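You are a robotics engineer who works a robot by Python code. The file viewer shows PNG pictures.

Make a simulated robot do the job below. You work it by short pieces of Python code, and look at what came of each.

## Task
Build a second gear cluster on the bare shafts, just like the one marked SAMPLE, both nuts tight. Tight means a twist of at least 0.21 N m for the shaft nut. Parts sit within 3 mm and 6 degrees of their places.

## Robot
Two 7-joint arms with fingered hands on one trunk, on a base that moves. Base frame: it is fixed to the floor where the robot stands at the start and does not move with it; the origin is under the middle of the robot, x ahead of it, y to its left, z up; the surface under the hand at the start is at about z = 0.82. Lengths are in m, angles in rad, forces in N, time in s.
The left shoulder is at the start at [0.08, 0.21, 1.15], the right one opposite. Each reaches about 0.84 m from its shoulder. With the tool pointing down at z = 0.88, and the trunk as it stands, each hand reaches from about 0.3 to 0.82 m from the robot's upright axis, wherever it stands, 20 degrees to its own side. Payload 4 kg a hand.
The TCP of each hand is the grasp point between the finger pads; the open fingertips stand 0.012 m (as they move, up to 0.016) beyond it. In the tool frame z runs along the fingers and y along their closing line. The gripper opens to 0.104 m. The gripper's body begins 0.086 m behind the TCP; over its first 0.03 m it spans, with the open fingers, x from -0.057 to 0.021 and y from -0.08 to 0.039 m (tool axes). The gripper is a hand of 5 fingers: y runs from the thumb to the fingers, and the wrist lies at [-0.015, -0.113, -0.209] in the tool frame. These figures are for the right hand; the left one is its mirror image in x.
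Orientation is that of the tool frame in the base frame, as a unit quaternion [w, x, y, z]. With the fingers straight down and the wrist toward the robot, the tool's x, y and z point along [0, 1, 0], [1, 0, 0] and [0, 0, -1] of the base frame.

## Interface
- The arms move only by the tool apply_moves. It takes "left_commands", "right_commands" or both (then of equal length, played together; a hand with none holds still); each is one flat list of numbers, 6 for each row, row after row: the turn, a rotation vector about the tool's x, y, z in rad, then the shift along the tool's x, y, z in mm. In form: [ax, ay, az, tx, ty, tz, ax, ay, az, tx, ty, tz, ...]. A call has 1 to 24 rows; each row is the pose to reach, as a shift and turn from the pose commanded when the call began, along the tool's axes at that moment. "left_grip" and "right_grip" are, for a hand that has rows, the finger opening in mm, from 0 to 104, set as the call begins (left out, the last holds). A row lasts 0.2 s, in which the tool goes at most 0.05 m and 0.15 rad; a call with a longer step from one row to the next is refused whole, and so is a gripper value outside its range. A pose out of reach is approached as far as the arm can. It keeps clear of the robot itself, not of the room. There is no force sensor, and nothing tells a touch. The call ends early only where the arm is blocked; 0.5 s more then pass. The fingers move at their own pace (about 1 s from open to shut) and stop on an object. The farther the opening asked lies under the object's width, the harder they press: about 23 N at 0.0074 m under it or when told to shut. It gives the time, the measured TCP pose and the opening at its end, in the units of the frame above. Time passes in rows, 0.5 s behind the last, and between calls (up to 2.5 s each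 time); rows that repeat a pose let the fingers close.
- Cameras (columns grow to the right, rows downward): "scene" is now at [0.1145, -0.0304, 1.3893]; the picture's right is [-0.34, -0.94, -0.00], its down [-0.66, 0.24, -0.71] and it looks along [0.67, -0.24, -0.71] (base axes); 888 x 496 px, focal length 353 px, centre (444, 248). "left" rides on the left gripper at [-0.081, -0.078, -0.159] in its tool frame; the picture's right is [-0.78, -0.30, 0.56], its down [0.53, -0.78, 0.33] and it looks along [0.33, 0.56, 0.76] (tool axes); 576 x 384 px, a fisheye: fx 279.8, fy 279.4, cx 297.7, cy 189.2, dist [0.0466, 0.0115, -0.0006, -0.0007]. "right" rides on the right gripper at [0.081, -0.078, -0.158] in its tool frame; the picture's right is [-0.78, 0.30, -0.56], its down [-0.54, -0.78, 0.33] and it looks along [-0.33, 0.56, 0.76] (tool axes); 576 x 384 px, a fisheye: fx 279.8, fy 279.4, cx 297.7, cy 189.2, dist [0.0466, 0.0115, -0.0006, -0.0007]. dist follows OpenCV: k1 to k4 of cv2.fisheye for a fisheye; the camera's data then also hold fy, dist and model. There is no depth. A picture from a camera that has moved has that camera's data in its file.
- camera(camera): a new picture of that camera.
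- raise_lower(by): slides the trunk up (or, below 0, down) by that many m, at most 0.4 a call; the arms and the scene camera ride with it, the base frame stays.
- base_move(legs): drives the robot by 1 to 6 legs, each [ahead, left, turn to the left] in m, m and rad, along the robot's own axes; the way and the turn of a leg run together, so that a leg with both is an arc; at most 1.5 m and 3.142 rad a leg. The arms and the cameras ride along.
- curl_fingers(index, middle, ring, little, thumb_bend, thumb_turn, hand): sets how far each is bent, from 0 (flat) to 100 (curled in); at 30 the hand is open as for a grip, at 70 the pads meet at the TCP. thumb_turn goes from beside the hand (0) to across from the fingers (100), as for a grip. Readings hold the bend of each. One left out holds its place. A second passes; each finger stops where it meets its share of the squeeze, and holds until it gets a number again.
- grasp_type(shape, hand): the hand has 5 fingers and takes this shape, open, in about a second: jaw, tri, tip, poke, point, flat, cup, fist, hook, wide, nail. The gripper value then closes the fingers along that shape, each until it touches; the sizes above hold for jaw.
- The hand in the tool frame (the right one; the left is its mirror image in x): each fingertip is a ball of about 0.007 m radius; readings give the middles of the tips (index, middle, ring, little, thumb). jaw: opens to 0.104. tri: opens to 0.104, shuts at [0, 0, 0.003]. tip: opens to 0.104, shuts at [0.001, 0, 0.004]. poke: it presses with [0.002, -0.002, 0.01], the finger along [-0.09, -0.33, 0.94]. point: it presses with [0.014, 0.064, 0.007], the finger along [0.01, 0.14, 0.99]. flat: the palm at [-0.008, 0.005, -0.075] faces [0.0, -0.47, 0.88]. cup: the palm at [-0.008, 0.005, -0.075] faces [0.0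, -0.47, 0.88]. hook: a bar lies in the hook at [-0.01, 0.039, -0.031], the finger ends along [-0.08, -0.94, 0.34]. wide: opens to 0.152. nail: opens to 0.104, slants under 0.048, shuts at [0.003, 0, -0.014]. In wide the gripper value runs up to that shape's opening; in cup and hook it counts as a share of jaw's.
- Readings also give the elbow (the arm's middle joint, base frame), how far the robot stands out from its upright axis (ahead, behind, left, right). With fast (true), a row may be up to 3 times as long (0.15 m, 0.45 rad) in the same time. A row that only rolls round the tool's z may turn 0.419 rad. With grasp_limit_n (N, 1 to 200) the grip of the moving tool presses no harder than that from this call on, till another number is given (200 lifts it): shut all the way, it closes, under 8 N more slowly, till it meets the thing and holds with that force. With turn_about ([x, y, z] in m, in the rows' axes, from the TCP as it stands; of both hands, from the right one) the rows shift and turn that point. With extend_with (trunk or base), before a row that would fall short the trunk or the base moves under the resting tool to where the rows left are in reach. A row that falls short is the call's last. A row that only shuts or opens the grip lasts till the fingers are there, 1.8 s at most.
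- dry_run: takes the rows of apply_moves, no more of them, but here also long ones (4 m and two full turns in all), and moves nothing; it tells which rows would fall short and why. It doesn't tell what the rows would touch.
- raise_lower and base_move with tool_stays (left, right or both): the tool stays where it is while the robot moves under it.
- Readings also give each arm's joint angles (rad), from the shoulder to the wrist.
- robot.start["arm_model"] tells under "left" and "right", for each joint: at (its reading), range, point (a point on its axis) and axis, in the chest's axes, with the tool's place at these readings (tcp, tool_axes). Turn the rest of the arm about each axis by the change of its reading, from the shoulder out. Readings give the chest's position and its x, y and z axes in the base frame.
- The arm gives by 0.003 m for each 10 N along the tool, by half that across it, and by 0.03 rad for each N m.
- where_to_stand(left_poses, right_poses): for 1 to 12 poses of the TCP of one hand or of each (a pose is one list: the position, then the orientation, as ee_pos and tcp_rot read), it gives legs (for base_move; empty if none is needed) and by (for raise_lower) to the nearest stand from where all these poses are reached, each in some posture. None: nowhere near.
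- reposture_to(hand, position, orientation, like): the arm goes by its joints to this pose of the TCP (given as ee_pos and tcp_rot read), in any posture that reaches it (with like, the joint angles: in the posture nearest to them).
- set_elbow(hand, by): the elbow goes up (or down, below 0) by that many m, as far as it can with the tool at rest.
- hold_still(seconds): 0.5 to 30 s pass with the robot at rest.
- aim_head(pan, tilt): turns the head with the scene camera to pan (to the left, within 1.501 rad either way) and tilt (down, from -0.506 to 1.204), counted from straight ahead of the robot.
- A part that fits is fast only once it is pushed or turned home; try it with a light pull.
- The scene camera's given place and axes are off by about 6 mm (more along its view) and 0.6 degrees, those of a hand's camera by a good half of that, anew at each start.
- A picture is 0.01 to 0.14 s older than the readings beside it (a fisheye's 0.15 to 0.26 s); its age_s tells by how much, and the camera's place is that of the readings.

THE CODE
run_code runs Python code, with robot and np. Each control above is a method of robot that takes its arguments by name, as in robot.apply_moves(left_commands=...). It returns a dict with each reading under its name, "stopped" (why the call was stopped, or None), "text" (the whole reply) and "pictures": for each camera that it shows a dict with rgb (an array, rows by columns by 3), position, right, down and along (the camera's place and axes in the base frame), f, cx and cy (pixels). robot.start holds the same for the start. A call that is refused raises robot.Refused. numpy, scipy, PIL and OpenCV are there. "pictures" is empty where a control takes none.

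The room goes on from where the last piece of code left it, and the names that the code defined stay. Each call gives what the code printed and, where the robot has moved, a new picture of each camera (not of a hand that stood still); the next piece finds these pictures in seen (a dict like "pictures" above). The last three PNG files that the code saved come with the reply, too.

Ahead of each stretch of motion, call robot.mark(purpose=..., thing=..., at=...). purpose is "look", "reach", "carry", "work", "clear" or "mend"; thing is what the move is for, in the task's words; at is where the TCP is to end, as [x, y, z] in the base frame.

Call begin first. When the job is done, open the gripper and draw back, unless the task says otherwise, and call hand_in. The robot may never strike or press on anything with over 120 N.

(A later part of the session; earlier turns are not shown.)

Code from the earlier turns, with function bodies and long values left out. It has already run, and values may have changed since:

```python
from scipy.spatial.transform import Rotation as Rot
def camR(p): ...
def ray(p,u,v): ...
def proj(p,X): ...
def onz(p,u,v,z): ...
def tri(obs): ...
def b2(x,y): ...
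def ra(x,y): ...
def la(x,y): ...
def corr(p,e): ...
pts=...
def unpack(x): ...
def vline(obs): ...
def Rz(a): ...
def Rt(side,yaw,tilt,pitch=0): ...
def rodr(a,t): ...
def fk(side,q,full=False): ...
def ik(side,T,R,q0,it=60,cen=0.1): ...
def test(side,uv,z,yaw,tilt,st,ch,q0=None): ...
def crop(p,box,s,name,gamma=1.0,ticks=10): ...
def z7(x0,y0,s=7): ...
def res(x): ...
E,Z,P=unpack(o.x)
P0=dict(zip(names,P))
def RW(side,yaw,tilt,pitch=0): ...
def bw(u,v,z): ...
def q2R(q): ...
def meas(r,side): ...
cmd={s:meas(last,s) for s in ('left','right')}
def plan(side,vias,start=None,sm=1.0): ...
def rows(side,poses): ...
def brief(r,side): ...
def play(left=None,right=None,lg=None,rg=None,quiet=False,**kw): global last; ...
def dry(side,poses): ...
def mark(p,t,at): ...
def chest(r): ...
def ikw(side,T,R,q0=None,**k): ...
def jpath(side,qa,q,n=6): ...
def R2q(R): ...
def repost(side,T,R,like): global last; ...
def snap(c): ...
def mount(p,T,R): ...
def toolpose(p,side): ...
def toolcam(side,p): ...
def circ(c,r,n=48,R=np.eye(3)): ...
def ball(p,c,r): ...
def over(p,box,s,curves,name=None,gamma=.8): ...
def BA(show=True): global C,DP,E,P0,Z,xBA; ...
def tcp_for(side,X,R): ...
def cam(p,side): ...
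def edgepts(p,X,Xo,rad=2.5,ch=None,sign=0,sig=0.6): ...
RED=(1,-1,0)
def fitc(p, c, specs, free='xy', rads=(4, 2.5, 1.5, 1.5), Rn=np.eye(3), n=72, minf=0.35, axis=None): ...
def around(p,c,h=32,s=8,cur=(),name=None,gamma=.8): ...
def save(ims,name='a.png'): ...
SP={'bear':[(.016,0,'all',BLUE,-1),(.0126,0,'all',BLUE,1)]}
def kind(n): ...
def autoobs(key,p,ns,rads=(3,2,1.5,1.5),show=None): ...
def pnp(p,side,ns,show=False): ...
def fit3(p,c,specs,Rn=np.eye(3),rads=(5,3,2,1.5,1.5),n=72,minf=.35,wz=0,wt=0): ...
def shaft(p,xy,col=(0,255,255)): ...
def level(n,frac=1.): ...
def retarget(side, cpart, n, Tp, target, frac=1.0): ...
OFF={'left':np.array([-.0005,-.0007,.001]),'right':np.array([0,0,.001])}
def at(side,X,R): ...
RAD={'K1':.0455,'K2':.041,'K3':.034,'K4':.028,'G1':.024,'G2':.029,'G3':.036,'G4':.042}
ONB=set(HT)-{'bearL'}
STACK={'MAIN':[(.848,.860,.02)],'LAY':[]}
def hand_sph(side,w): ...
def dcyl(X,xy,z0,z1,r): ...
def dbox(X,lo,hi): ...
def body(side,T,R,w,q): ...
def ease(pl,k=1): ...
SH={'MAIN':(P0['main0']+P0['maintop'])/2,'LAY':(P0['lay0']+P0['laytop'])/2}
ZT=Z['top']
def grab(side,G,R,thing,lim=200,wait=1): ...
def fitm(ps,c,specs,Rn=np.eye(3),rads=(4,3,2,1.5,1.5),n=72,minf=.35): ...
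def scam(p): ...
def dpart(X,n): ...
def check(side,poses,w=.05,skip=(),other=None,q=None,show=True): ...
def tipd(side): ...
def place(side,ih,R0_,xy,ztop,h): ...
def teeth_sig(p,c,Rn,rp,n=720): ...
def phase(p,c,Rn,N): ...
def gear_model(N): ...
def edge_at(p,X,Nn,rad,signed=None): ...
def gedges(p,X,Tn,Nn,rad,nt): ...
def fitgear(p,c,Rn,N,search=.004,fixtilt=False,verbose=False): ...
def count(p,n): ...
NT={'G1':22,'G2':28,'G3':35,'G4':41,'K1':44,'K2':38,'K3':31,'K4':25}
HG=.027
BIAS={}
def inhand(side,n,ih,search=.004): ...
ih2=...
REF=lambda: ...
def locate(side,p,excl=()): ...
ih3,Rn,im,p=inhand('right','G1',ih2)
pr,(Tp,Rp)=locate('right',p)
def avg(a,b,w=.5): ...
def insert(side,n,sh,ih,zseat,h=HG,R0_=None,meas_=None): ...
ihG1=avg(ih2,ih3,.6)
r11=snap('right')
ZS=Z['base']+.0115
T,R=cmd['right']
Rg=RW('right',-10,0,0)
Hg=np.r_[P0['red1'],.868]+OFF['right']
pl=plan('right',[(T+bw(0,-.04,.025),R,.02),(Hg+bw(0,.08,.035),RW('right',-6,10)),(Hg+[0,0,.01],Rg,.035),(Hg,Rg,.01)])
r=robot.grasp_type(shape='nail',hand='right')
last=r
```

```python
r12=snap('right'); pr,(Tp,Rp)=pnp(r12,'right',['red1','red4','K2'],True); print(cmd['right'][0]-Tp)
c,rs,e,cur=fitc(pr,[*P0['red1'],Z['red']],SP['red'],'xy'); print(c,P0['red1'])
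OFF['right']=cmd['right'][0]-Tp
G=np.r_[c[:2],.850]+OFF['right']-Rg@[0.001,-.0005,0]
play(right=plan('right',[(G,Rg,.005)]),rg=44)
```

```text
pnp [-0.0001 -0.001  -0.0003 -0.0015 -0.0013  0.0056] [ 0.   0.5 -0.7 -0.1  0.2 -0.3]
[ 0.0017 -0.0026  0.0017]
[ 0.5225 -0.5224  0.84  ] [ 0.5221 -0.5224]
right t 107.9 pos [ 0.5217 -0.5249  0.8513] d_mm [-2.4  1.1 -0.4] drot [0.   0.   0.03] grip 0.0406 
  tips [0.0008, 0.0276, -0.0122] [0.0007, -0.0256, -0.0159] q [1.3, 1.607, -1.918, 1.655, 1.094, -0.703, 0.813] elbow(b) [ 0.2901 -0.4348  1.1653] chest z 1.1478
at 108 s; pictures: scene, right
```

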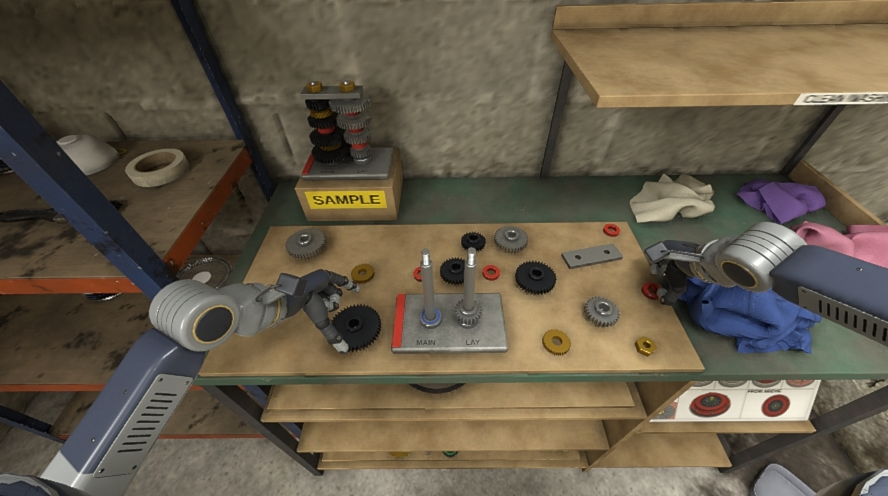

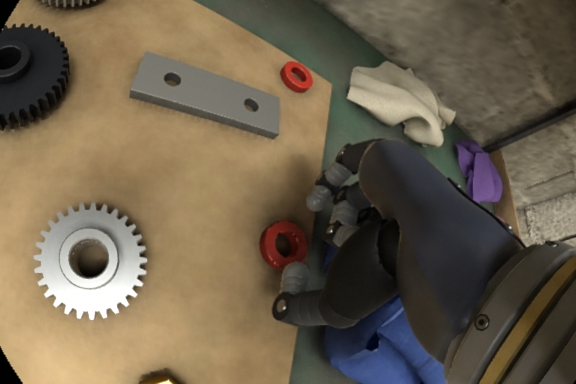

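```python
r13=snap('right'); s11=snap('scene'); tc=toolcam('right',r13); ft=last['right_fingertips']; print(ft)
pr,(Tp,Rp)=pnp(r13,'right',['red1','red4','K2'],True); print(Tp,cmd['right'][0]-Tp)
save([over(r13,(240,170,360,310),6,[(tc,ball(tc,ft[i],.007)) for i in (0,4)],gamma=.6),crop(s11,(625,250,705,330),10,None,.6)])
```

```text
[[0.0008, 0.0276, -0.0122], [-0.0078, -0.0039, -0.0469], [-0.0251, -0.0066, -0.0565], [-0.0356, -0.0079, -0.0627], [0.0007, -0.0256, -0.0159]]
pnp [-0.0019  0.0009  0.0007 -0.0006 -0.0006 -0.0001] [-0.  -0.  -0.   0.1]
[ 0.5222 -0.5239  0.8505] [ 0.002  -0.0021  0.0011]
at 110 s; pictures: a.png
```

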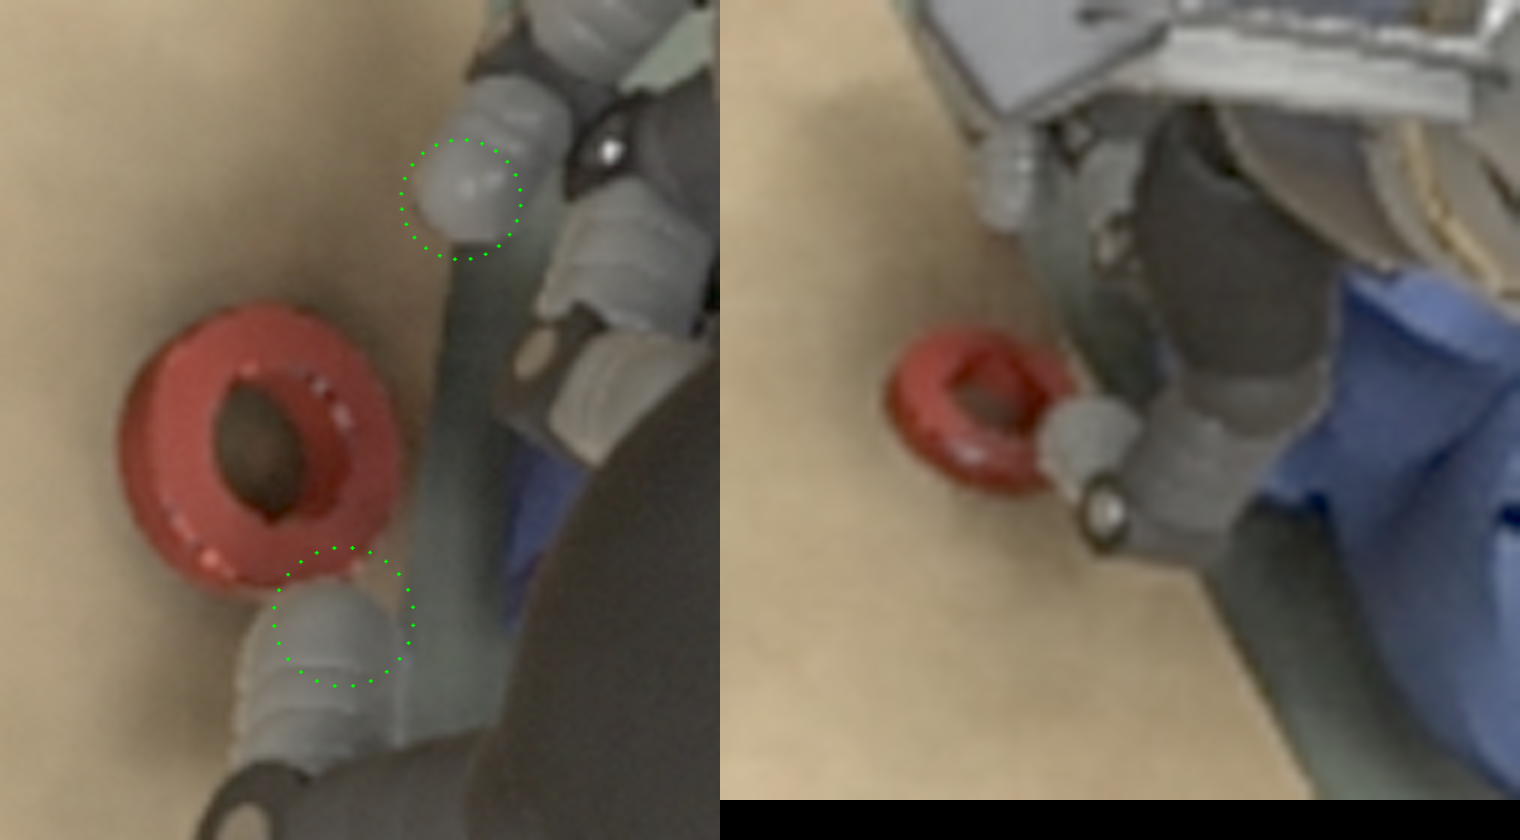

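```python
OFF['right']=np.array([.0019,-.0023,.0012])
G=np.r_[c[:2],.8255]+OFF['right']-Rg@[0.001,0,0]
play(right=plan('right',[(G+[0,0,.008],Rg,.012),(G,Rg,.005)]))
r14=snap('right'); pr,(Tp,Rp)=pnp(r14,'right',['red1','red4','K2'],True); ft=last['right_fingertips']; print(Tp,Tp+Rp@ft[0],Tp+Rp@ft[4])
over(r14,(240,170,360,310),5,[(tc,ball(tc,ft[i],.007)) for i in (0,4)],'a.png',gamma=.6);
```

```text
right t 113.2 pos [ 0.5228 -0.5232  0.8264] d_mm [-1.2  2.3 -0.3] drot [-0.16  0.04  0.03] grip 0.0437 
  tips [0.0012, 0.0288, -0.0133] [0.0018, -0.0304, -0.0148] q [1.292, 1.541, -1.948, 1.628, 1.009, -0.684, 0.841] elbow(b) [ 0.2929 -0.4353  1.1445] chest z 1.1478  
pnp [-0.0013  0.0008 -0.0004 -0.0001 -0.0004 -0.0002] [-0.  0. -0. -0.]
[ 0.5236 -0.5234  0.8248] [ 0.5494 -0.5362  0.8381] [ 0.4979 -0.5071  0.8397]
at 113 s; pictures: scene, right, a.png
```

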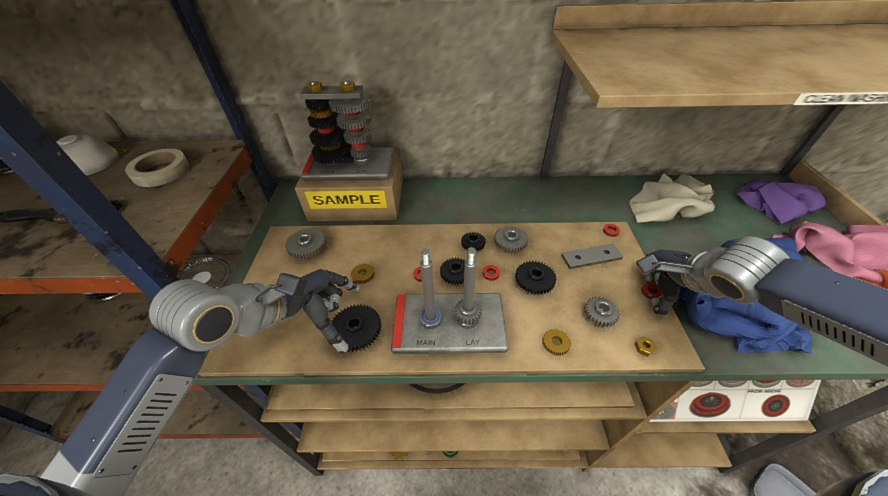

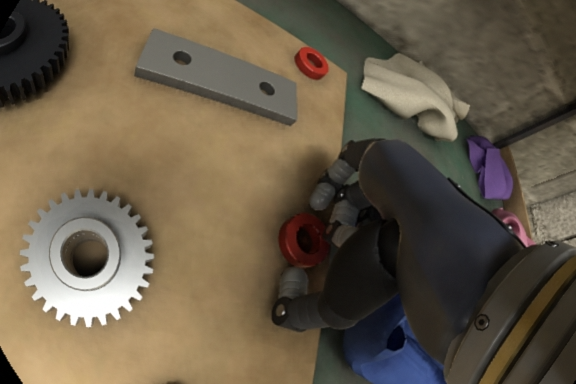

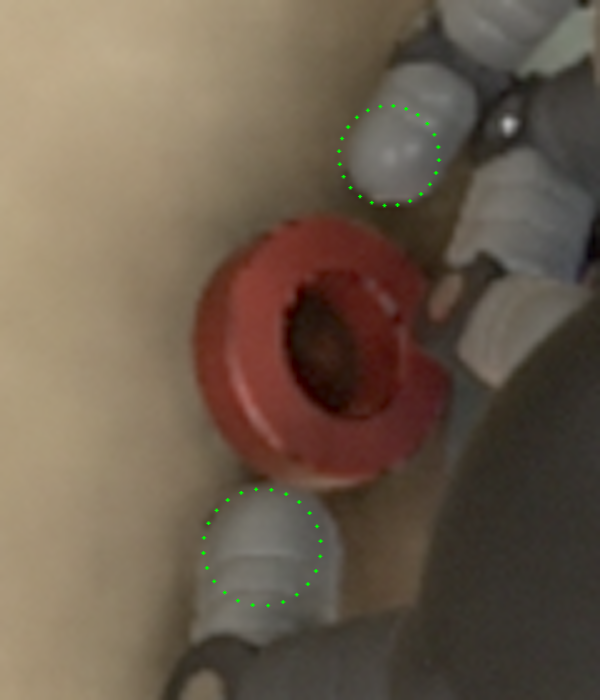

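```python
G=G-[0,0,.002]
play(right=[(G,Rg)])
play(right=[(G,Rg)]*2,rg=0,grasp_limit_n=5)
r15=snap('right'); print(tipd('right'))
over(r15,(240,170,360,310),5,[(tc,ball(tc,last['right_fingertips'][i],.007)) for i in (0,4)],'a.png',gamma=.6);
```

```text
right t 115.7 pos [ 0.5232 -0.5242  0.8261] d_mm [-0.8  1.3  1.4] drot [-0.1  -0.06  0.03] grip 0.0438 
  tips [0.0012, 0.0288, -0.0133] [0.0018, -0.0304, -0.0148] q [1.292, 1.538, -1.948, 1.627, 1.005, -0.682, 0.841] elbow(b) [ 0.2941 -0.4368  1.1433] chest z 1.1478  
right t 116.6 pos [ 0.5231 -0.5247  0.826 ] d_mm [-0.9  0.8  1.3] drot [-0.1  -0.06  0.03] grip 0.0322 
  tips [0.0016, 0.0194, -0.014] [0.0011, -0.027, -0.0158] q [1.293, 1.536, -1.948, 1.627, 1.004, -0.681, 0.843] elbow(b) [ 0.2923 -0.4352  1.1454] chest z 1.1478  
0.04643759253019045
at 117 s; pictures: scene, right, a.png
```

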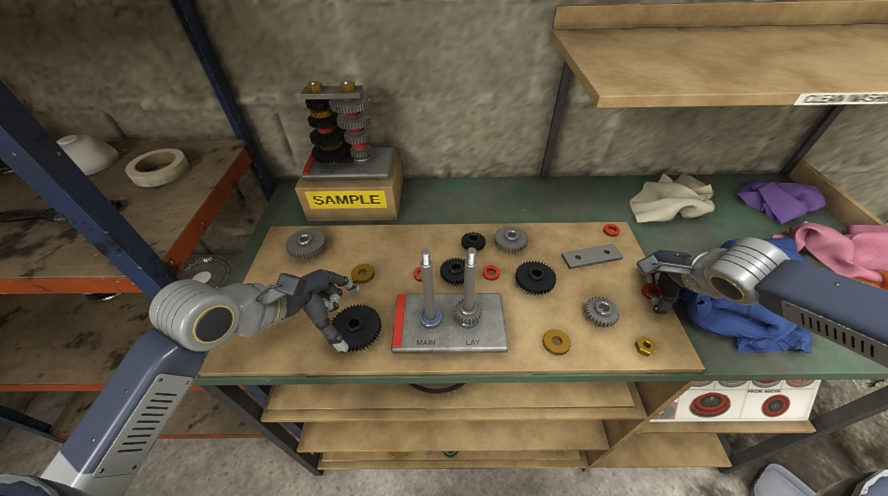

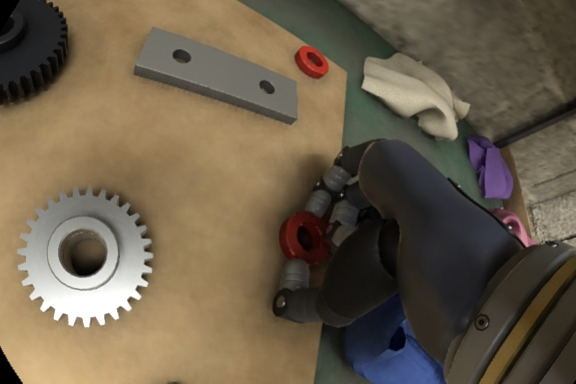

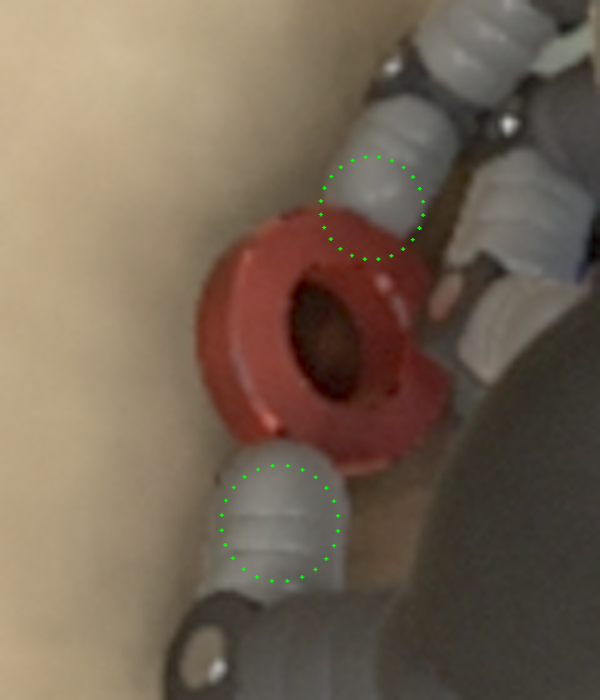

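```python
r16=snap('right')
mark('carry','red spacer',[*SH['LAY'],.89])
play(right=plan('right',[(G+[0,0,.03],Rg,.008)])); print(tipd('right'))
r17=snap('right')
SP['redH']=[(.0093,0,'near',RED,1),(.0168,0,'far',RED,-1),(.0166,-.0088,'near',RED,-1),(.0093,-.0088,'far',RED,1)]
DOWN=np.diag([1,-1,-1.]); ims=[]
for x in (r14,r16,r17):
    c,Rn,e,cur=fit3(tc,[.001,-.002,-.015],SP['redH'],DOWN,rads=(4,3,2,1.5,1.5)); 
    tcx=toolcam('right',x); c,Rn,e,cur=fit3(tcx,[.001,-.002,-.015],SP['redH'],DOWN,rads=(4,3,2,1.5,1.5)); print(c,Rn[:,2],e); ims.append(around(tcx,c,42,5,cur,gamma=.6))
save(ims)
```

```text
right t 119.9 pos [ 0.5218 -0.5248  0.8541] d_mm [-2.2  0.7 -0.6] drot [-0.16  0.04  0.03] grip 0.0276 
  tips [0.0019, 0.0208, -0.0141] [0.0027, -0.023, -0.0157] q [1.302, 1.604, -1.913, 1.655, 1.091, -0.709, 0.81] elbow(b) [ 0.2939 -0.4349  1.1639] chest z 1.1496  
0.04383651445997959
[ 0.002  -0.0036 -0.019 ] [-0.0159 -0.0062 -0.9999] 0.10127256571571434
[ 0.0029 -0.003  -0.02  ] [-0.0065  0.0089 -0.9999] 0.08624638707646984
[ 0.0033 -0.003  -0.0206] [ 0.0054  0.0142 -0.9999] 0.1409616613198712
at 120 s; pictures: scene, right, a.png
```

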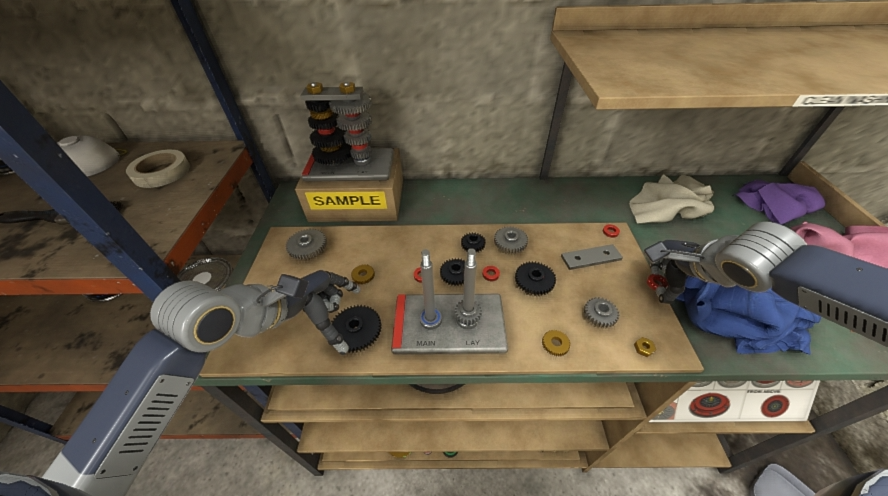

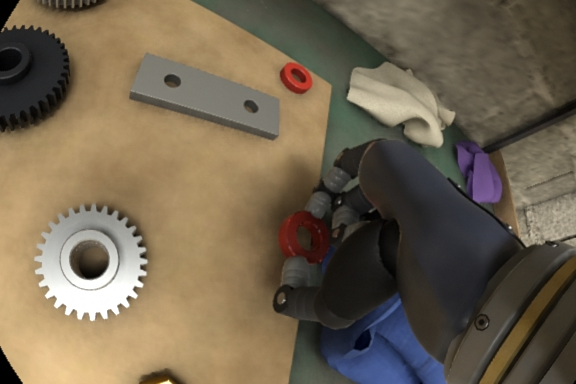

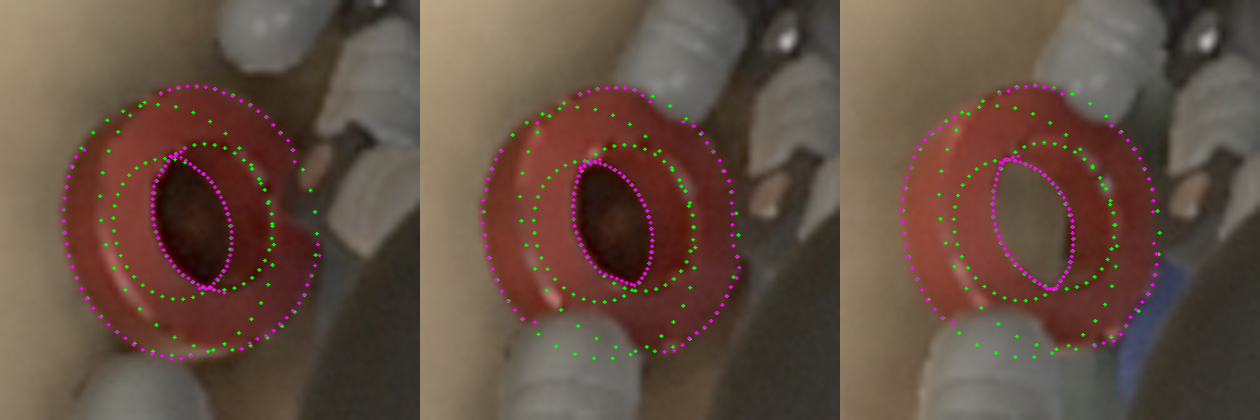

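```python
SP['redH']=[(.0095,0,'near',RED,1),(.0172,0,'far',RED,-1),(.017,-.009,'near',RED,-1),(.0095,-.009,'far',RED,1)]
def Rn_of(n): return level(-n).T@DOWN
def inring(side,n,ih,p=None):
    p=snap(side) if p is None else p; tc=toolcam(side,p); b=BIAS.get(n,(0,0))
    c,Rn,e,cur=fit3(tc,ih[0]+b[0],SP[kind(n)+'H'],Rn_of(ih[1]),rads=(4,3,2,1.5,1.5))
    nn=Rn[:,2]-b[1]; nn/=np.linalg.norm(nn); c=c-b[0]
    print('in hand shift mm',np.round((c-ih[0])*1000,1),'tilt change deg',np.round(np.degrees(nn-ih[1]),1),round(e,2))
    return (c,nn),Rn,around(tc,c,48,5,cur,gamma=.6),p
pr,(Tp,Rp)=pnp(r14,'right',['red1','red4','K2']); ih0=(Rp.T@(np.r_[P0['red1'],Z['red']]-Tp),Rp.T@[0,0,1.])
a_=inring('right','red1',ih0,r14)[0]; BIAS['red1']=(a_[0]-ih0[0],a_[1]-ih0[1])
ihr=inring('right','red1',ih0)[0]; ONB.discard('red1'); print(ihr)
OFF['right']=np.array([0.0002,-0.0025,0.0006])
H,R=place('right',ihr,RW('right',5,0),SH['LAY'],ZT+.009+.007,.009); T=cmd['right'][0]
pl=plan('right',[(T+bw(0,.03,.05),Rg,.03),(H+bw(0,-.07,.014),R,.04),(H+[0,0,.008],R,.03),(H,R,.01)])
check('right',pl,.03); play(right=ease(pl))
```

```text
in hand shift mm [-0.  -0.  -0.5] tilt change deg [-0.8 -0.4  0. ] 0.1
in hand shift mm [ 1.6  0.4 -2.1] tilt change deg [0.7 1.1 0. ] 0.11
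(array([ 0.0017, -0.0014, -0.0172]), array([ 0.012 ,  0.0194, -0.9997]))
14 rows; ik err 0.0000 margin 0.26; LAY 3(r13 s4)
right t 126.1 pos [ 0.5785 -0.1634  1.0266] d_mm [-1.7  2.4  0.2] drot [0.06 0.29 0.04] grip 0.0275 
  tips [0.0019, 0.0208, -0.0141] [0.0027, -0.023, -0.0157] q [0.482, 1.791, -1.377, 1.941, 1.194, -1.538, 1.391] elbow(b) [ 0.4791 -0.2938  1.2108] chest z 1.1479
at 126 s; pictures: scene, right
```

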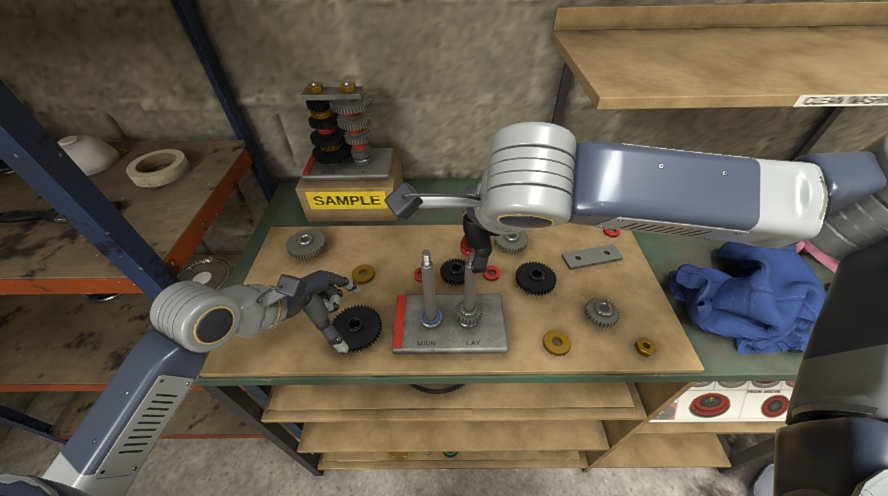

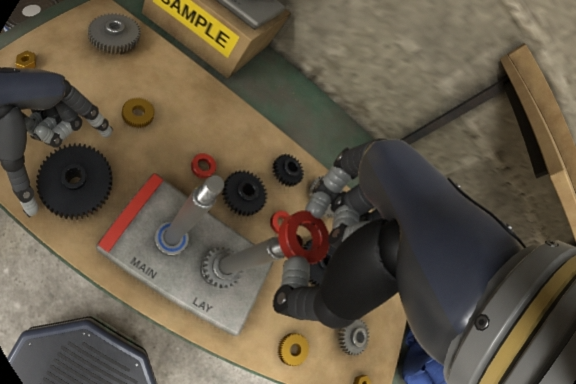

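```python
SP['top']=[(.005,0,'all',None,0)]
_kind=kind
def kind(n): return 'top' if n.endswith('top') else _kind(n)
P0['maintop']=SH['MAIN'].copy(); P0['laytop']=SH['LAY'].copy()
def locate(side,p,excl=(),extra=()):
    T,R=toolpose(p,side); pc=cam(p,side); s=hand_sph(side,.05)[:17]; Xs=T+s[:,:3]@R.T; ns=list(extra)
    for n in REF():
        if n in excl: continue
        X=np.r_[P0[n],Z[pts[n][0]]]; d=X-pc['position']; L=np.linalg.norm(d); d/=L
        if n[0]=='K' and d[2]>-.7: continue
        blk=np.vstack([np.c_[Xs,s[:,3]],[[*T,.022]]]+[[[*SH[k],z,.008] for z in np.arange(.86,1.03,.012)] for k in SH]+[[[*SH[k],s_[1],s_[2]*.8] for s_ in STACK[k]] for k in SH]); v=blk[:,:3]-pc['position']; t=v@d
        if (np.linalg.norm(v-t[:,None]*d,axis=1)-blk[:,3]-.008*t/L)[(t>0)&(t<L)].min(initial=1)>0: ns.append(n)
    print(ns,end=' '); pr,(Tp,Rp)=pnp(p,side,ns,True)
    print('off',np.round((cmd[side][0]-Tp)*1000,1),'rot',np.round(np.degrees(Rot.from_matrix(Rp@cmd[side][1].T).as_rotvec()),2)); return pr,(Tp,Rp)
ihr2,Rn,im,p=inring('right','red1',ihr); pr,(Tp,Rp)=locate('right',p,extra=['maintop'])
print('bottom off axis',(Tp+Rp@(ihr2[0]-ihr2[1]*.009))-np.r_[SH['LAY'],ZT])
save([im,over(p,(170,180,340,300),4,shaft(pr,SH['MAIN'])+shaft(pr,SH['LAY']))])
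```

```text
in hand shift mm [-0.3  0.8  1.1] tilt change deg [1.1 1.7 0.1] 0.17
['maintop', 'K3', 'K1', 'brassR', 'K4', 'brassL', 'red3'] pnp [ 0.     -0.0012 -0.001  -0.0022 -0.0043  0.0018] [ 0.2 -0.1 -0.1  0.3 -0.  -0.2 -0.2  0.2  0.  -0.4 -0.   0.1 -0.1  0.2]
off [ 0.5 -2.5  0.8] rot [0.34 0.27 0.14]
bottom off axis [ 0.0002 -0.0006  0.0057]
at 128 s; pictures: a.png
```

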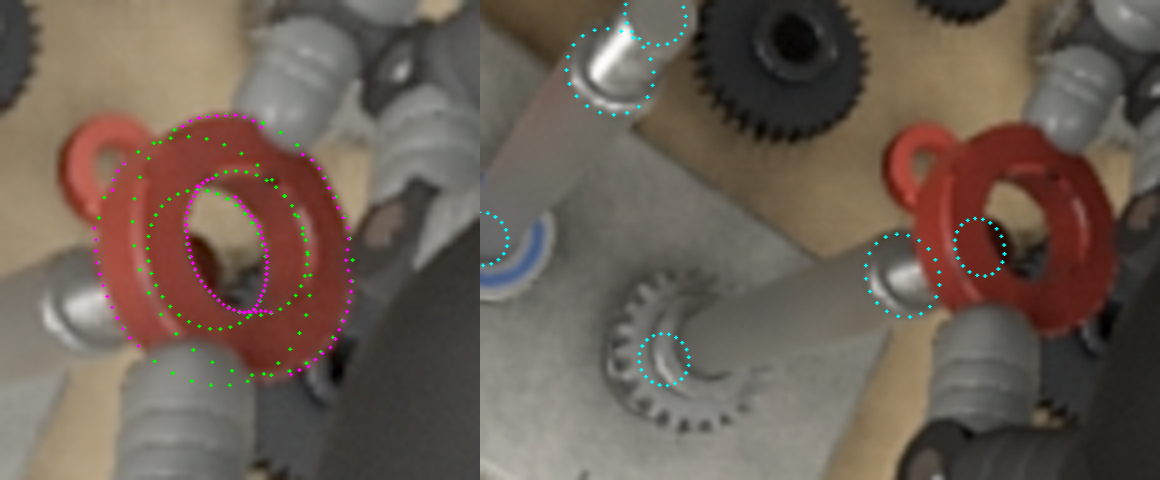

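```python
def shape(side,s):
    global last
    last=robot.grasp_type(shape=s,hand=side); return last
def thread(side,n,sh,ih,h=.009,lean=5,depth=.006):
    f=lambda zb:place(side,ih,cmd[side][1],SH[sh],zb+h,h)
    T0,R=f(ZT+.001); pc=ih[0]-ih[1]*h*.8
    R2=R@Rot.from_rotvec([0,np.radians(lean)*(1 if side=='right' else -1),0]).as_matrix()
    g=lambda zb:np.r_[SH[sh],zb+h*.2]-R2@pc+OFF[side]
    r=play(**{side:plan(side,[(T0,R,.008),(g(ZT-.027+.004),R2,.014),(g(ZT-.027-depth),R2,.005)])},quiet=True)
    d=np.array(r[side+'_ee_pos'])-cmd[side][0]; print('at shoulder d',np.round(d*1000,1),r[side+'_fingertips'][0],r[side+'_fingertips'][1],r[side+'_fingertips'][4])
    ih2,Rn,im,p=inring(side,n,ih); save([im]); return d[2]<.0025 and np.linalg.norm(ih2[0]-ih[0])<.003 and np.linalg.norm(ih2[1]-ih[1])<.15
OFF['right']=cmd['right'][0]-Tp
ok=thread('right','red1','LAY',avg(ihr,ihr2)); print(ok)
if ok:
    mark('clear','red spacer',cmd['right'][0]); shape('right','tip')
```

```text
at shoulder d [-2.   1.9 -0.3] [0.0019, 0.0208, -0.0141] [-0.0083, -0.0025, -0.0571] [0.0018, -0.0216, -0.0154]
in hand shift mm [-0.   0.2  0.1] tilt change deg [-0.  -0.2 -0. ] 0.12
True
at 132 s; pictures: scene, right, a.png
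```

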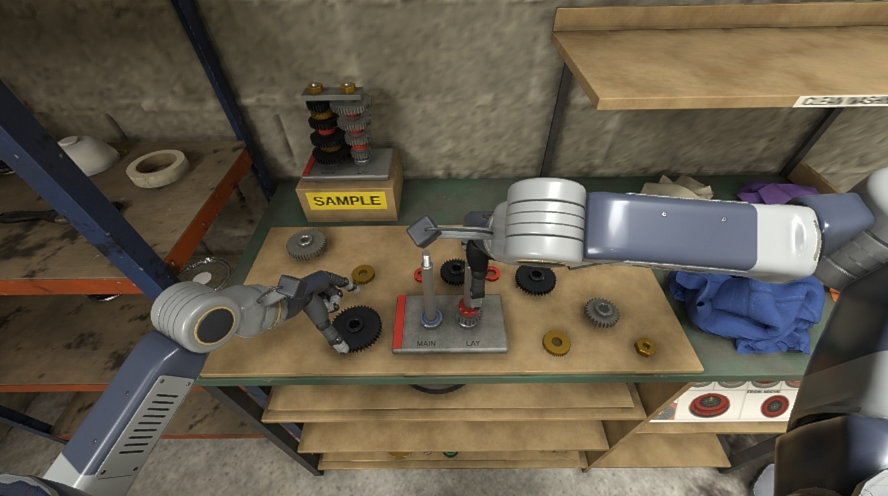

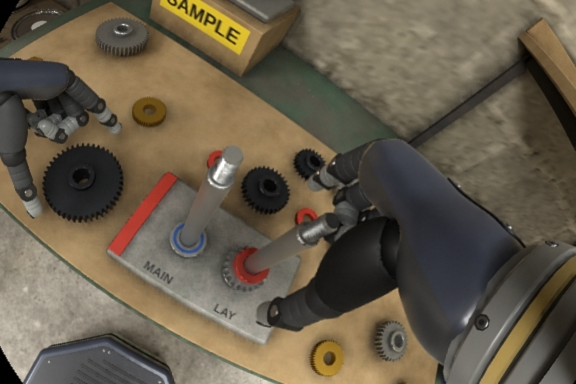

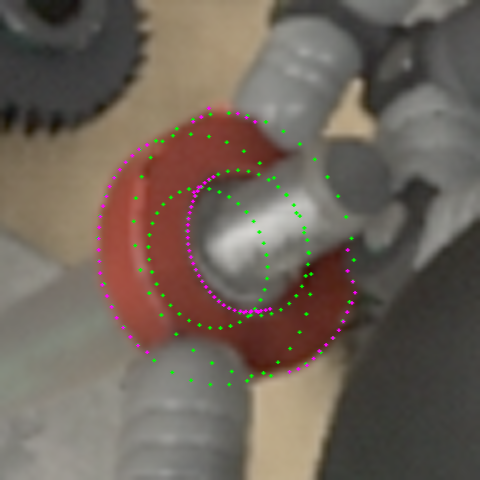

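```python
STACK['LAY']+=[(ZS+HG,ZS+HG+.009,.017)]
OFF['right']=np.array([.0012,-.0028,.001])
T,R=cmd['right']; Rg=RW('right',0,30,1); Hg=at('right',[*P0['G2'],.876],Rg)
pl=plan('right',[(T+bw(0,-.05,.012),R,.03),(Hg+[0,0,.03],Rg),(Hg,Rg,.014)])
check('right',pl+[(Hg-[0,0,.031],Rg)],.076,skip=('G2',))
mark('reach','second grey gear',Hg-[0,0,.031]); play(right=pl,rg=76)
def hover_gear(side,n):
    p=snap(side); pr,(Tp,Rp)=locate(side,p,excl=(n,)); c0=np.r_[P0[n],Z['hub']]
    c1,Rn,q,cur=fitgear(pr,c0,np.eye(3),NT[n],fixtilt=True); d=pr['position']-c1; c1=c1+d*(Z['hub']-c1[2])/d[2]
    c,Rn,q,cur=fitgear(pr,c1,np.eye(3),NT[n],search=0); print(n,'off map mm',np.round((c1-c0)*1000,1),'bias',np.round((c-c1)*1000,1),np.round(np.degrees(Rn[:2,2]),1),q)
    BIAS[n]=(Rp.T@(c-c1),Rp.T@(Rn[:,2]-[0,0,1])); save([around(pr,c,int(NT[n]*1.3+14),440//int(2*(NT[n]*1.3+14)),cur)])
    return c1,Tp
cK,Tp=hover_gear('left','K1')
```

```text
11 rows; ik err 0.0000 margin 0.32; LAY 15(r0 s8)
right t 135.0 pos [ 0.5112 -0.4003  0.8792] d_mm [-2.8  2.5 -0.1] drot [ 0.26 -0.    0.16] grip 0.078 
  tips [0.0005, 0.0449, 0.0044] [-0.0002, -0.0456, 0.0023] q [1.545, 1.175, -1.62, 1.778, 1.508, -0.876, 0.304] elbow(b) [ 0.2177 -0.4207  1.035 ] chest z 1.1508  
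['brassR', 'brassL', 'red3', 'red2'] pnp [-0.0018  0.     -0.0005 -0.     -0.0006  0.0009] [-0.1 -0.1 -0.1  0.   0.1  0.1]
off [-0.9 -1.3 -0.3] rot [ 0.13  0.16 -0.37]
K1 off map mm [0.2 0.  0. ] bias [ 0.  -0.2 -0.1] [-0.4 -1.2] (0.19, 0.28, 0.62)
at 135 s; pictures: scene, right, a.png
```

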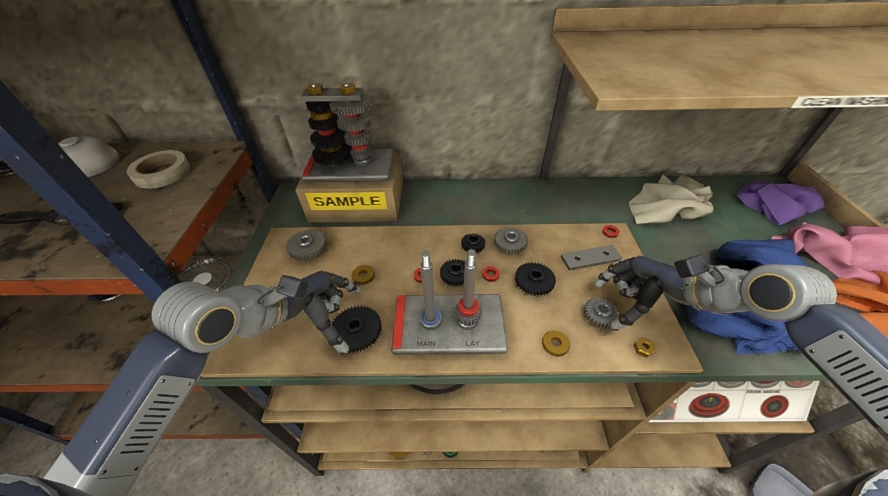

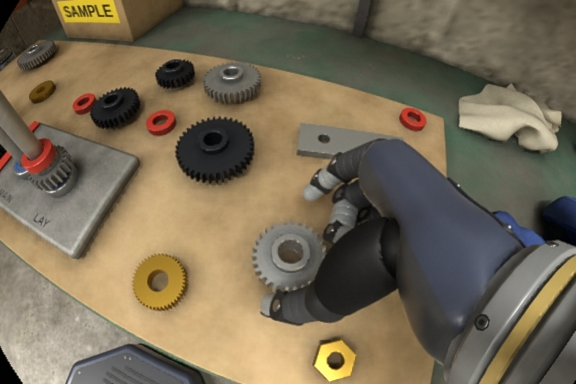

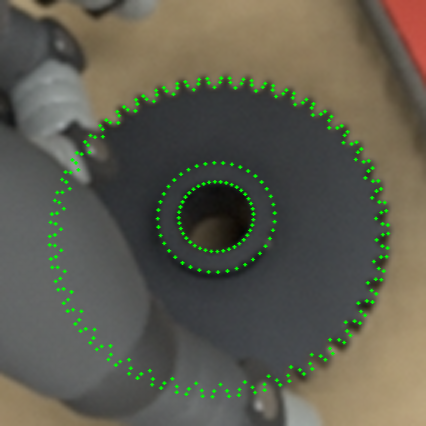

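```python
def pick_gear(side,n,c1,Tp,thing,sh,lim=14,zc=.8452):
    OFF[side]=(OFF[side]+cmd[side][0]-Tp)/2
    R=cmd[side][1]; G=at(side,[*c1[:2],zc],R); ih=(R.T@(c1-G+OFF[side]),R.T@[0,0,1.])
    gap=grab(side,G,R,thing,lim=lim,wait=2)
    if abs(gap-(2*NT[n]/1000+.008))>.007: print('odd width'); return None
    mark('carry',thing,[*SH[sh],.88+.036*(int(n[1])-1)])
    play(**{side:plan(side,[(G+[0,0,.008],R,.008),(G+[0,0,.035],R,.016)])}); ih2,_,im,_=inhand(side,n,ih); save([im]); ONB.discard(n); return ih2
ihK=pick_gear('left','K1',cK,Tp,'largest black gear','MAIN',lim=16)
```

```text
left t 136.1 pos [0.6332 0.0336 0.8476] d_mm [-0.3  0.7 -0.3] drot [ 0.01  0.17 -0.18] grip 0.0916 
  tips [0.0001, 0.0583, 0.0022] [0.0007, -0.0606, 0.0014] q [1.506, 0.703, -1.613, 2.0, 0.916, -1.096, 0.541] elbow(b) [0.2188 0.4754 0.92  ] chest z 1.1508  
left t 137.6 pos [0.6328 0.0331 0.8474] d_mm [-0.7  0.2 -0.5] drot [ 0.07  0.03 -0.31] grip 0.0795 
  tips [-0.0003, 0.0452, 0.0033] [-0.0004, -0.0481, 0.0028] q [1.508, 0.702, -1.614, 2.0, 0.916, -1.094, 0.539] elbow(b) [0.2183 0.4731 0.924 ] chest z 1.1508  
tip distance 0.09330139334436544
left t 139.5 pos [0.6338 0.0329 0.884 ] d_mm [ 0.3 -0.   1.1] drot [ 0.01  0.17 -0.18] grip 0.0793 
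  tips [0.002, 0.045, 0.0041] [0.0004, -0.0481, 0.0026] q [1.424, 0.775, -1.499, 2.053, 0.967, -1.173, 0.627] elbow(b) [0.237  0.4865 0.9346] chest z 1.1489  
in hand shift mm [-0.1  0.1  1.1] tilt change deg [-2.1 -0.3  1.3] (0.2, 0.3, 0.57)
at 139 s; pictures: scene, left, a.png
```

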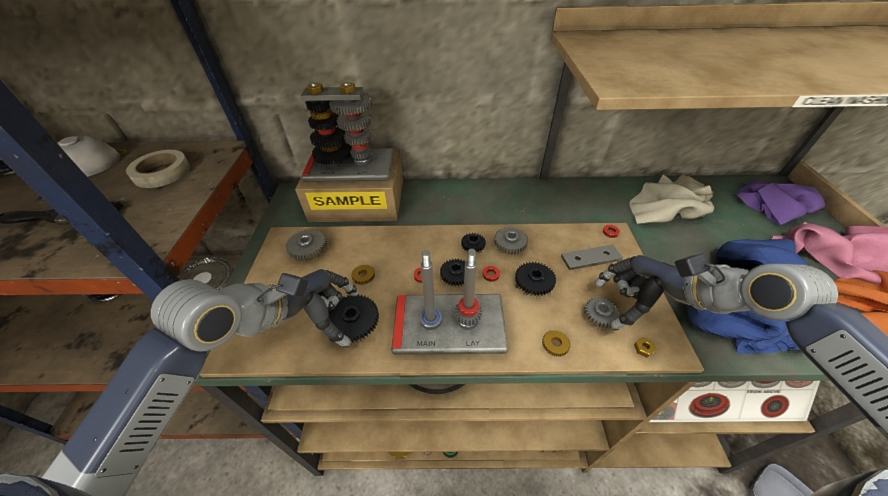

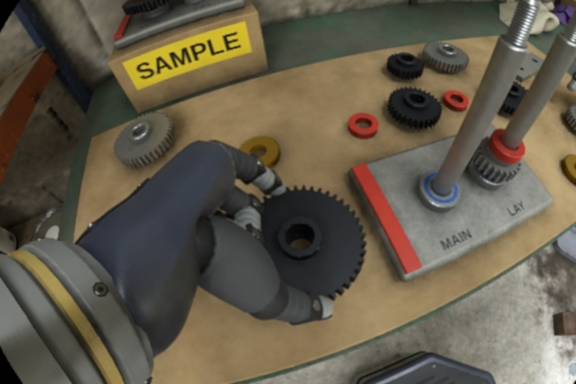

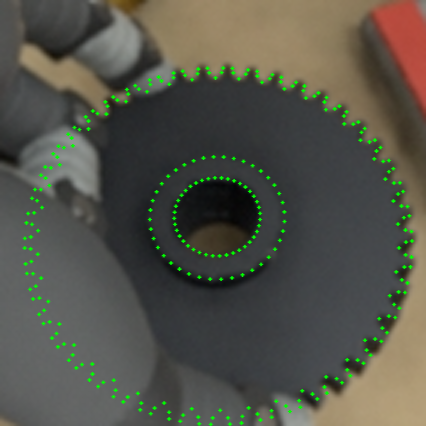

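```python
ihK2,RnK,im,p=inhand('left','K1',ihK)
pr,(Tp_,Rp_)=pnp(r11,'right',['red3','K1'],True)
cg,Rg1,q,cur=fitgear(pr,[*SH['LAY'],ZS+HG],np.eye(3),22,search=.002); print(cg,SH['LAY'],ZS+HG,q); im2=around(pr,cg,42,5,cur)
def ang(v): return np.arctan2(v[1],v[0])
AL=ang(SH['LAY']-SH['MAIN'])
def wrap(x,per): return (x+per/2)%per-per/2
def mesh_turn(n,tooth_ang,mate,mate_ang):
    # turn (rad, about z) of gear n so that its teeth fall in the mate's gaps
    a0,b0=(AL,AL+np.pi) if n[0]=='K' else (AL+np.pi,AL)
    s=(tooth_ang-a0)*NT[n]+(mate_ang-b0)*NT[mate]-np.pi
    return -wrap(s,2*np.pi)/NT[n]
TA={'G1':ang(Rg1[:,0])}
R0_=RW('left',0,30,1); R0_=level(R0_@ihK2[1])@R0_
dt=mesh_turn('K1',ang(R0_@RnK[:,0]),'G1',TA['G1']); print(np.degrees(dt)); save([im,im2])
if np.linalg.norm(ihK2[1]-ihK[1])<.04:
    OFF['left']=np.array([-.0006,-.0007,.0006])
    H,R=place('left',ihK2,Rz(dt)@R0_,SH['MAIN'],ZT+HG+.007,HG); T=cmd['left'][0]
    pl=plan('left',[(T*[1,1,0]+bw(0,-.025,H[2]-.01),R,.036),(H+bw(0,.045,.012),R,.03),(H+[0,0,.007],R,.025),(H,R,.01)])
    check('left',pl,.08); play(left=ease(pl))
```

```text
in hand shift mm [0.1 0.  0.1] tilt change deg [ 0.  -0.2 -0. ] (0.2, 0.31, 0.58)
pnp [-0.0007 -0.0002  0.0008 -0.0003 -0.0003  0.0008] [-0.1  0.1  0.  -0.1]
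[ 0.5777 -0.1617  0.8872] [ 0.5787 -0.1615] 0.8860349498259613 (0.23, 0.3, 0.58)
0.21686093856694874
11 rows; ik err 0.0000 margin 0.45; 
left t 142.1 pos [ 0.601  -0.0977  1.0521] d_mm [-0.3  0.2  0.3] drot [ 0.08  0.23 -0.15] grip 0.0792 
  tips [0.002, 0.045, 0.0041] [0.0004, -0.0481, 0.0026] q [0.71, 1.337, -1.08, 2.054, 1.121, -1.431, 1.389] elbow(b) [0.4342 0.4794 1.0716] chest z 1.1496
at 142 s; pictures: scene, left, a.png
```

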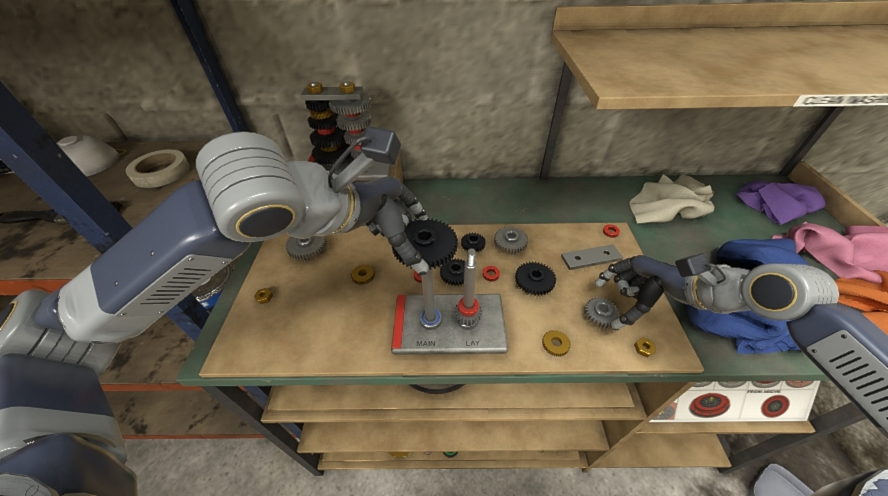

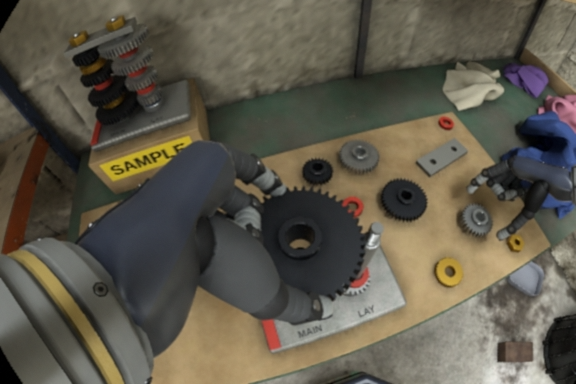

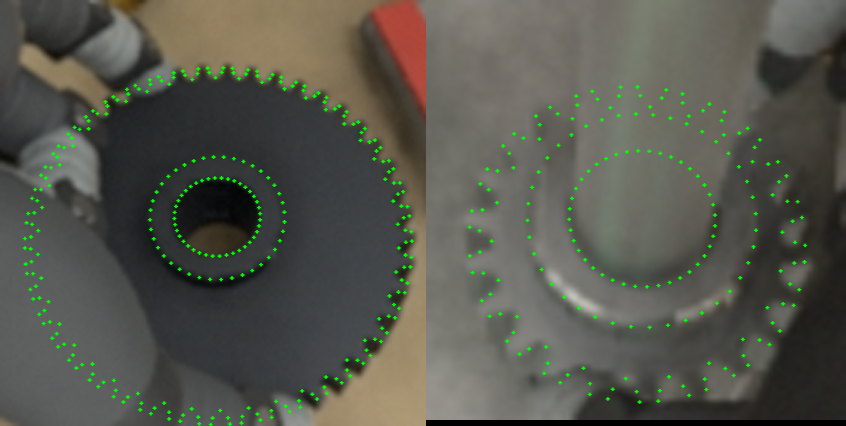

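```python
ihK3,RnK,im,p=inhand('left','K1',ihK2); pr,(Tp,Rp)=locate('left',p,extra=['laytop'],excl=('red2','red3','K3'))
e=(Tp+Rp@(ihK3[0]-ihK3[1]*HG))-np.r_[SH['MAIN'],ZT]; print('bottom off axis',e)
save([im,over(p,(340,200,420,300),4,shaft(pr,SH['LAY']))],'b.png')
if np.linalg.norm(e[:2])<.003:
    OFF['left']=cmd['left'][0]-Tp
    ok=insert('left','K1','MAIN',avg(ihK2,ihK3),ZS+.001)
```

```text
in hand shift mm [ 0.1 -0.2  0.6] tilt change deg [-0.9  0.   0.6] (0.2, 0.3, 0.56)
['laytop', 'K2', 'brassR', 'red4', 'K4'] pnp [ 0.001  -0.0011 -0.0003 -0.0037 -0.0006  0.0015] [ 0.1 -0.2  0.1  0.3  0.1 -0.  -0.   0.4 -0.4 -0.1]
off [-0.8  0.1 -1.2] rot [ 0.13  0.3  -0.17]
bottom off axis [ 0.     -0.0003  0.0083]
at shoulder d [0.6 0.1 0.1] [0.002, 0.045, 0.0041] [0.0003, -0.0474, 0.0027]
in hand shift mm [-0.2  0.3 -0.1] tilt change deg [-0.3  0.8  0.2] (0.25, 0.25, 0.46)
left t 145.9 pos [ 0.6021 -0.0972  0.8781] d_mm [ 0.9 -0.   1.8] drot [-0.07  0.05 -0.01] grip 0.0792 
  tips [0.0004, 0.045, 0.0043] [0.0003, -0.0474, 0.0027] q [0.956, 0.888, -1.609, 2.025, 0.63, -1.056, 1.243] elbow(b) [0.3466 0.4858 0.964 ] chest z 1.1502
at 146 s; pictures: scene, left, b.png, a.png
```

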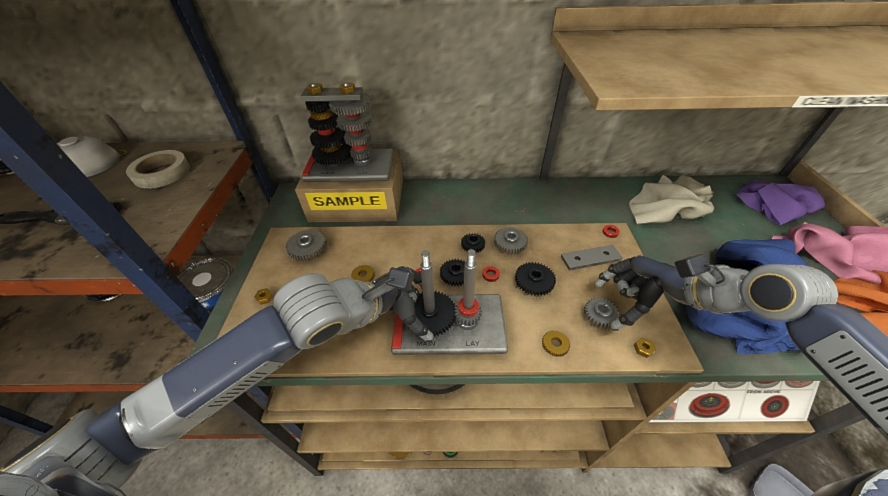

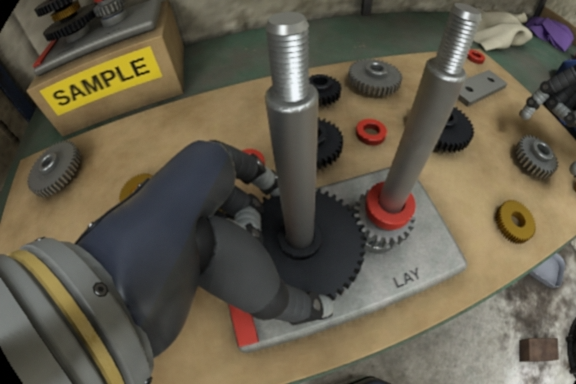

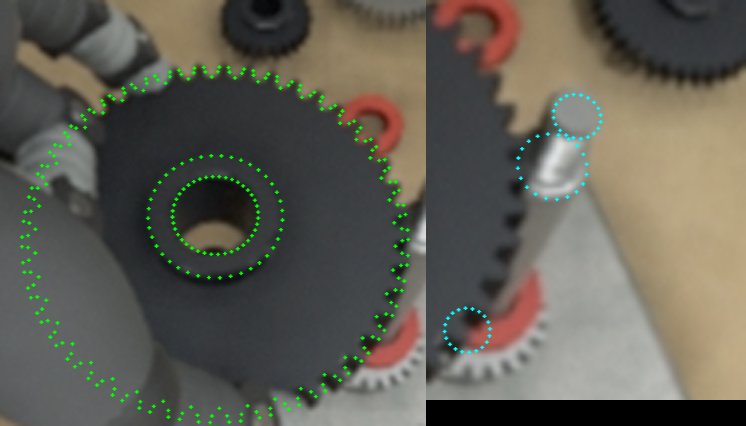

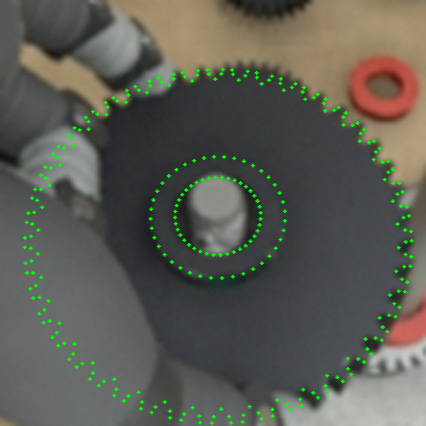

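```python
l17=snap('left')
def addgear(sh,n,z): STACK[sh]+=[(z,z+.0195,RAD[n]),(z,z+HG,.015)]
addgear('MAIN','K1',ZS); OFF['left']=np.array([-.0007,-.0007,.0004])
T,R=cmd['left']; Rg=RW('left',-10,0,1); Hg=at('left',[*P0['brassL'],.863],Rg)
pl=plan('left',[(T+bw(0,.02,.028),R,.018),(T+bw(.02,.07,.04),RW('left',-3,24)),(Hg+[0,0,.02],Rg),(Hg,Rg,.012)])
check('left',pl+[(Hg-[0,0,.024],Rg)],.08,skip=('brassL',))
mark('clear','largest black gear',T); play(left=[(T,R)],lg=104,quiet=True)
mark('reach','brass ring',Hg-[0,0,.024]); play(left=pl[:3],quiet=True) if False else None
play(left=ease(pl))
```

```text
11 rows; ik err 0.0000 margin 0.52; MAINstack -6(r0 s4), MAIN 22(r0 s8), base 23(r0 s0)
left t 153.5 pos [ 0.7585 -0.0027  0.8672] d_mm [-0.9  0.3  0.8] drot [-0.04  0.18  0.18] grip 0.0957 
  tips [-0.0003, 0.0565, 0.0038] [-0.0003, -0.0603, 0.0009] q [0.815, 1.292, -1.552, 1.599, 0.906, -1.091, 0.696] elbow(b) [0.4093 0.5021 1.0662] chest z 1.1509
at 154 s; pictures: scene, left
```

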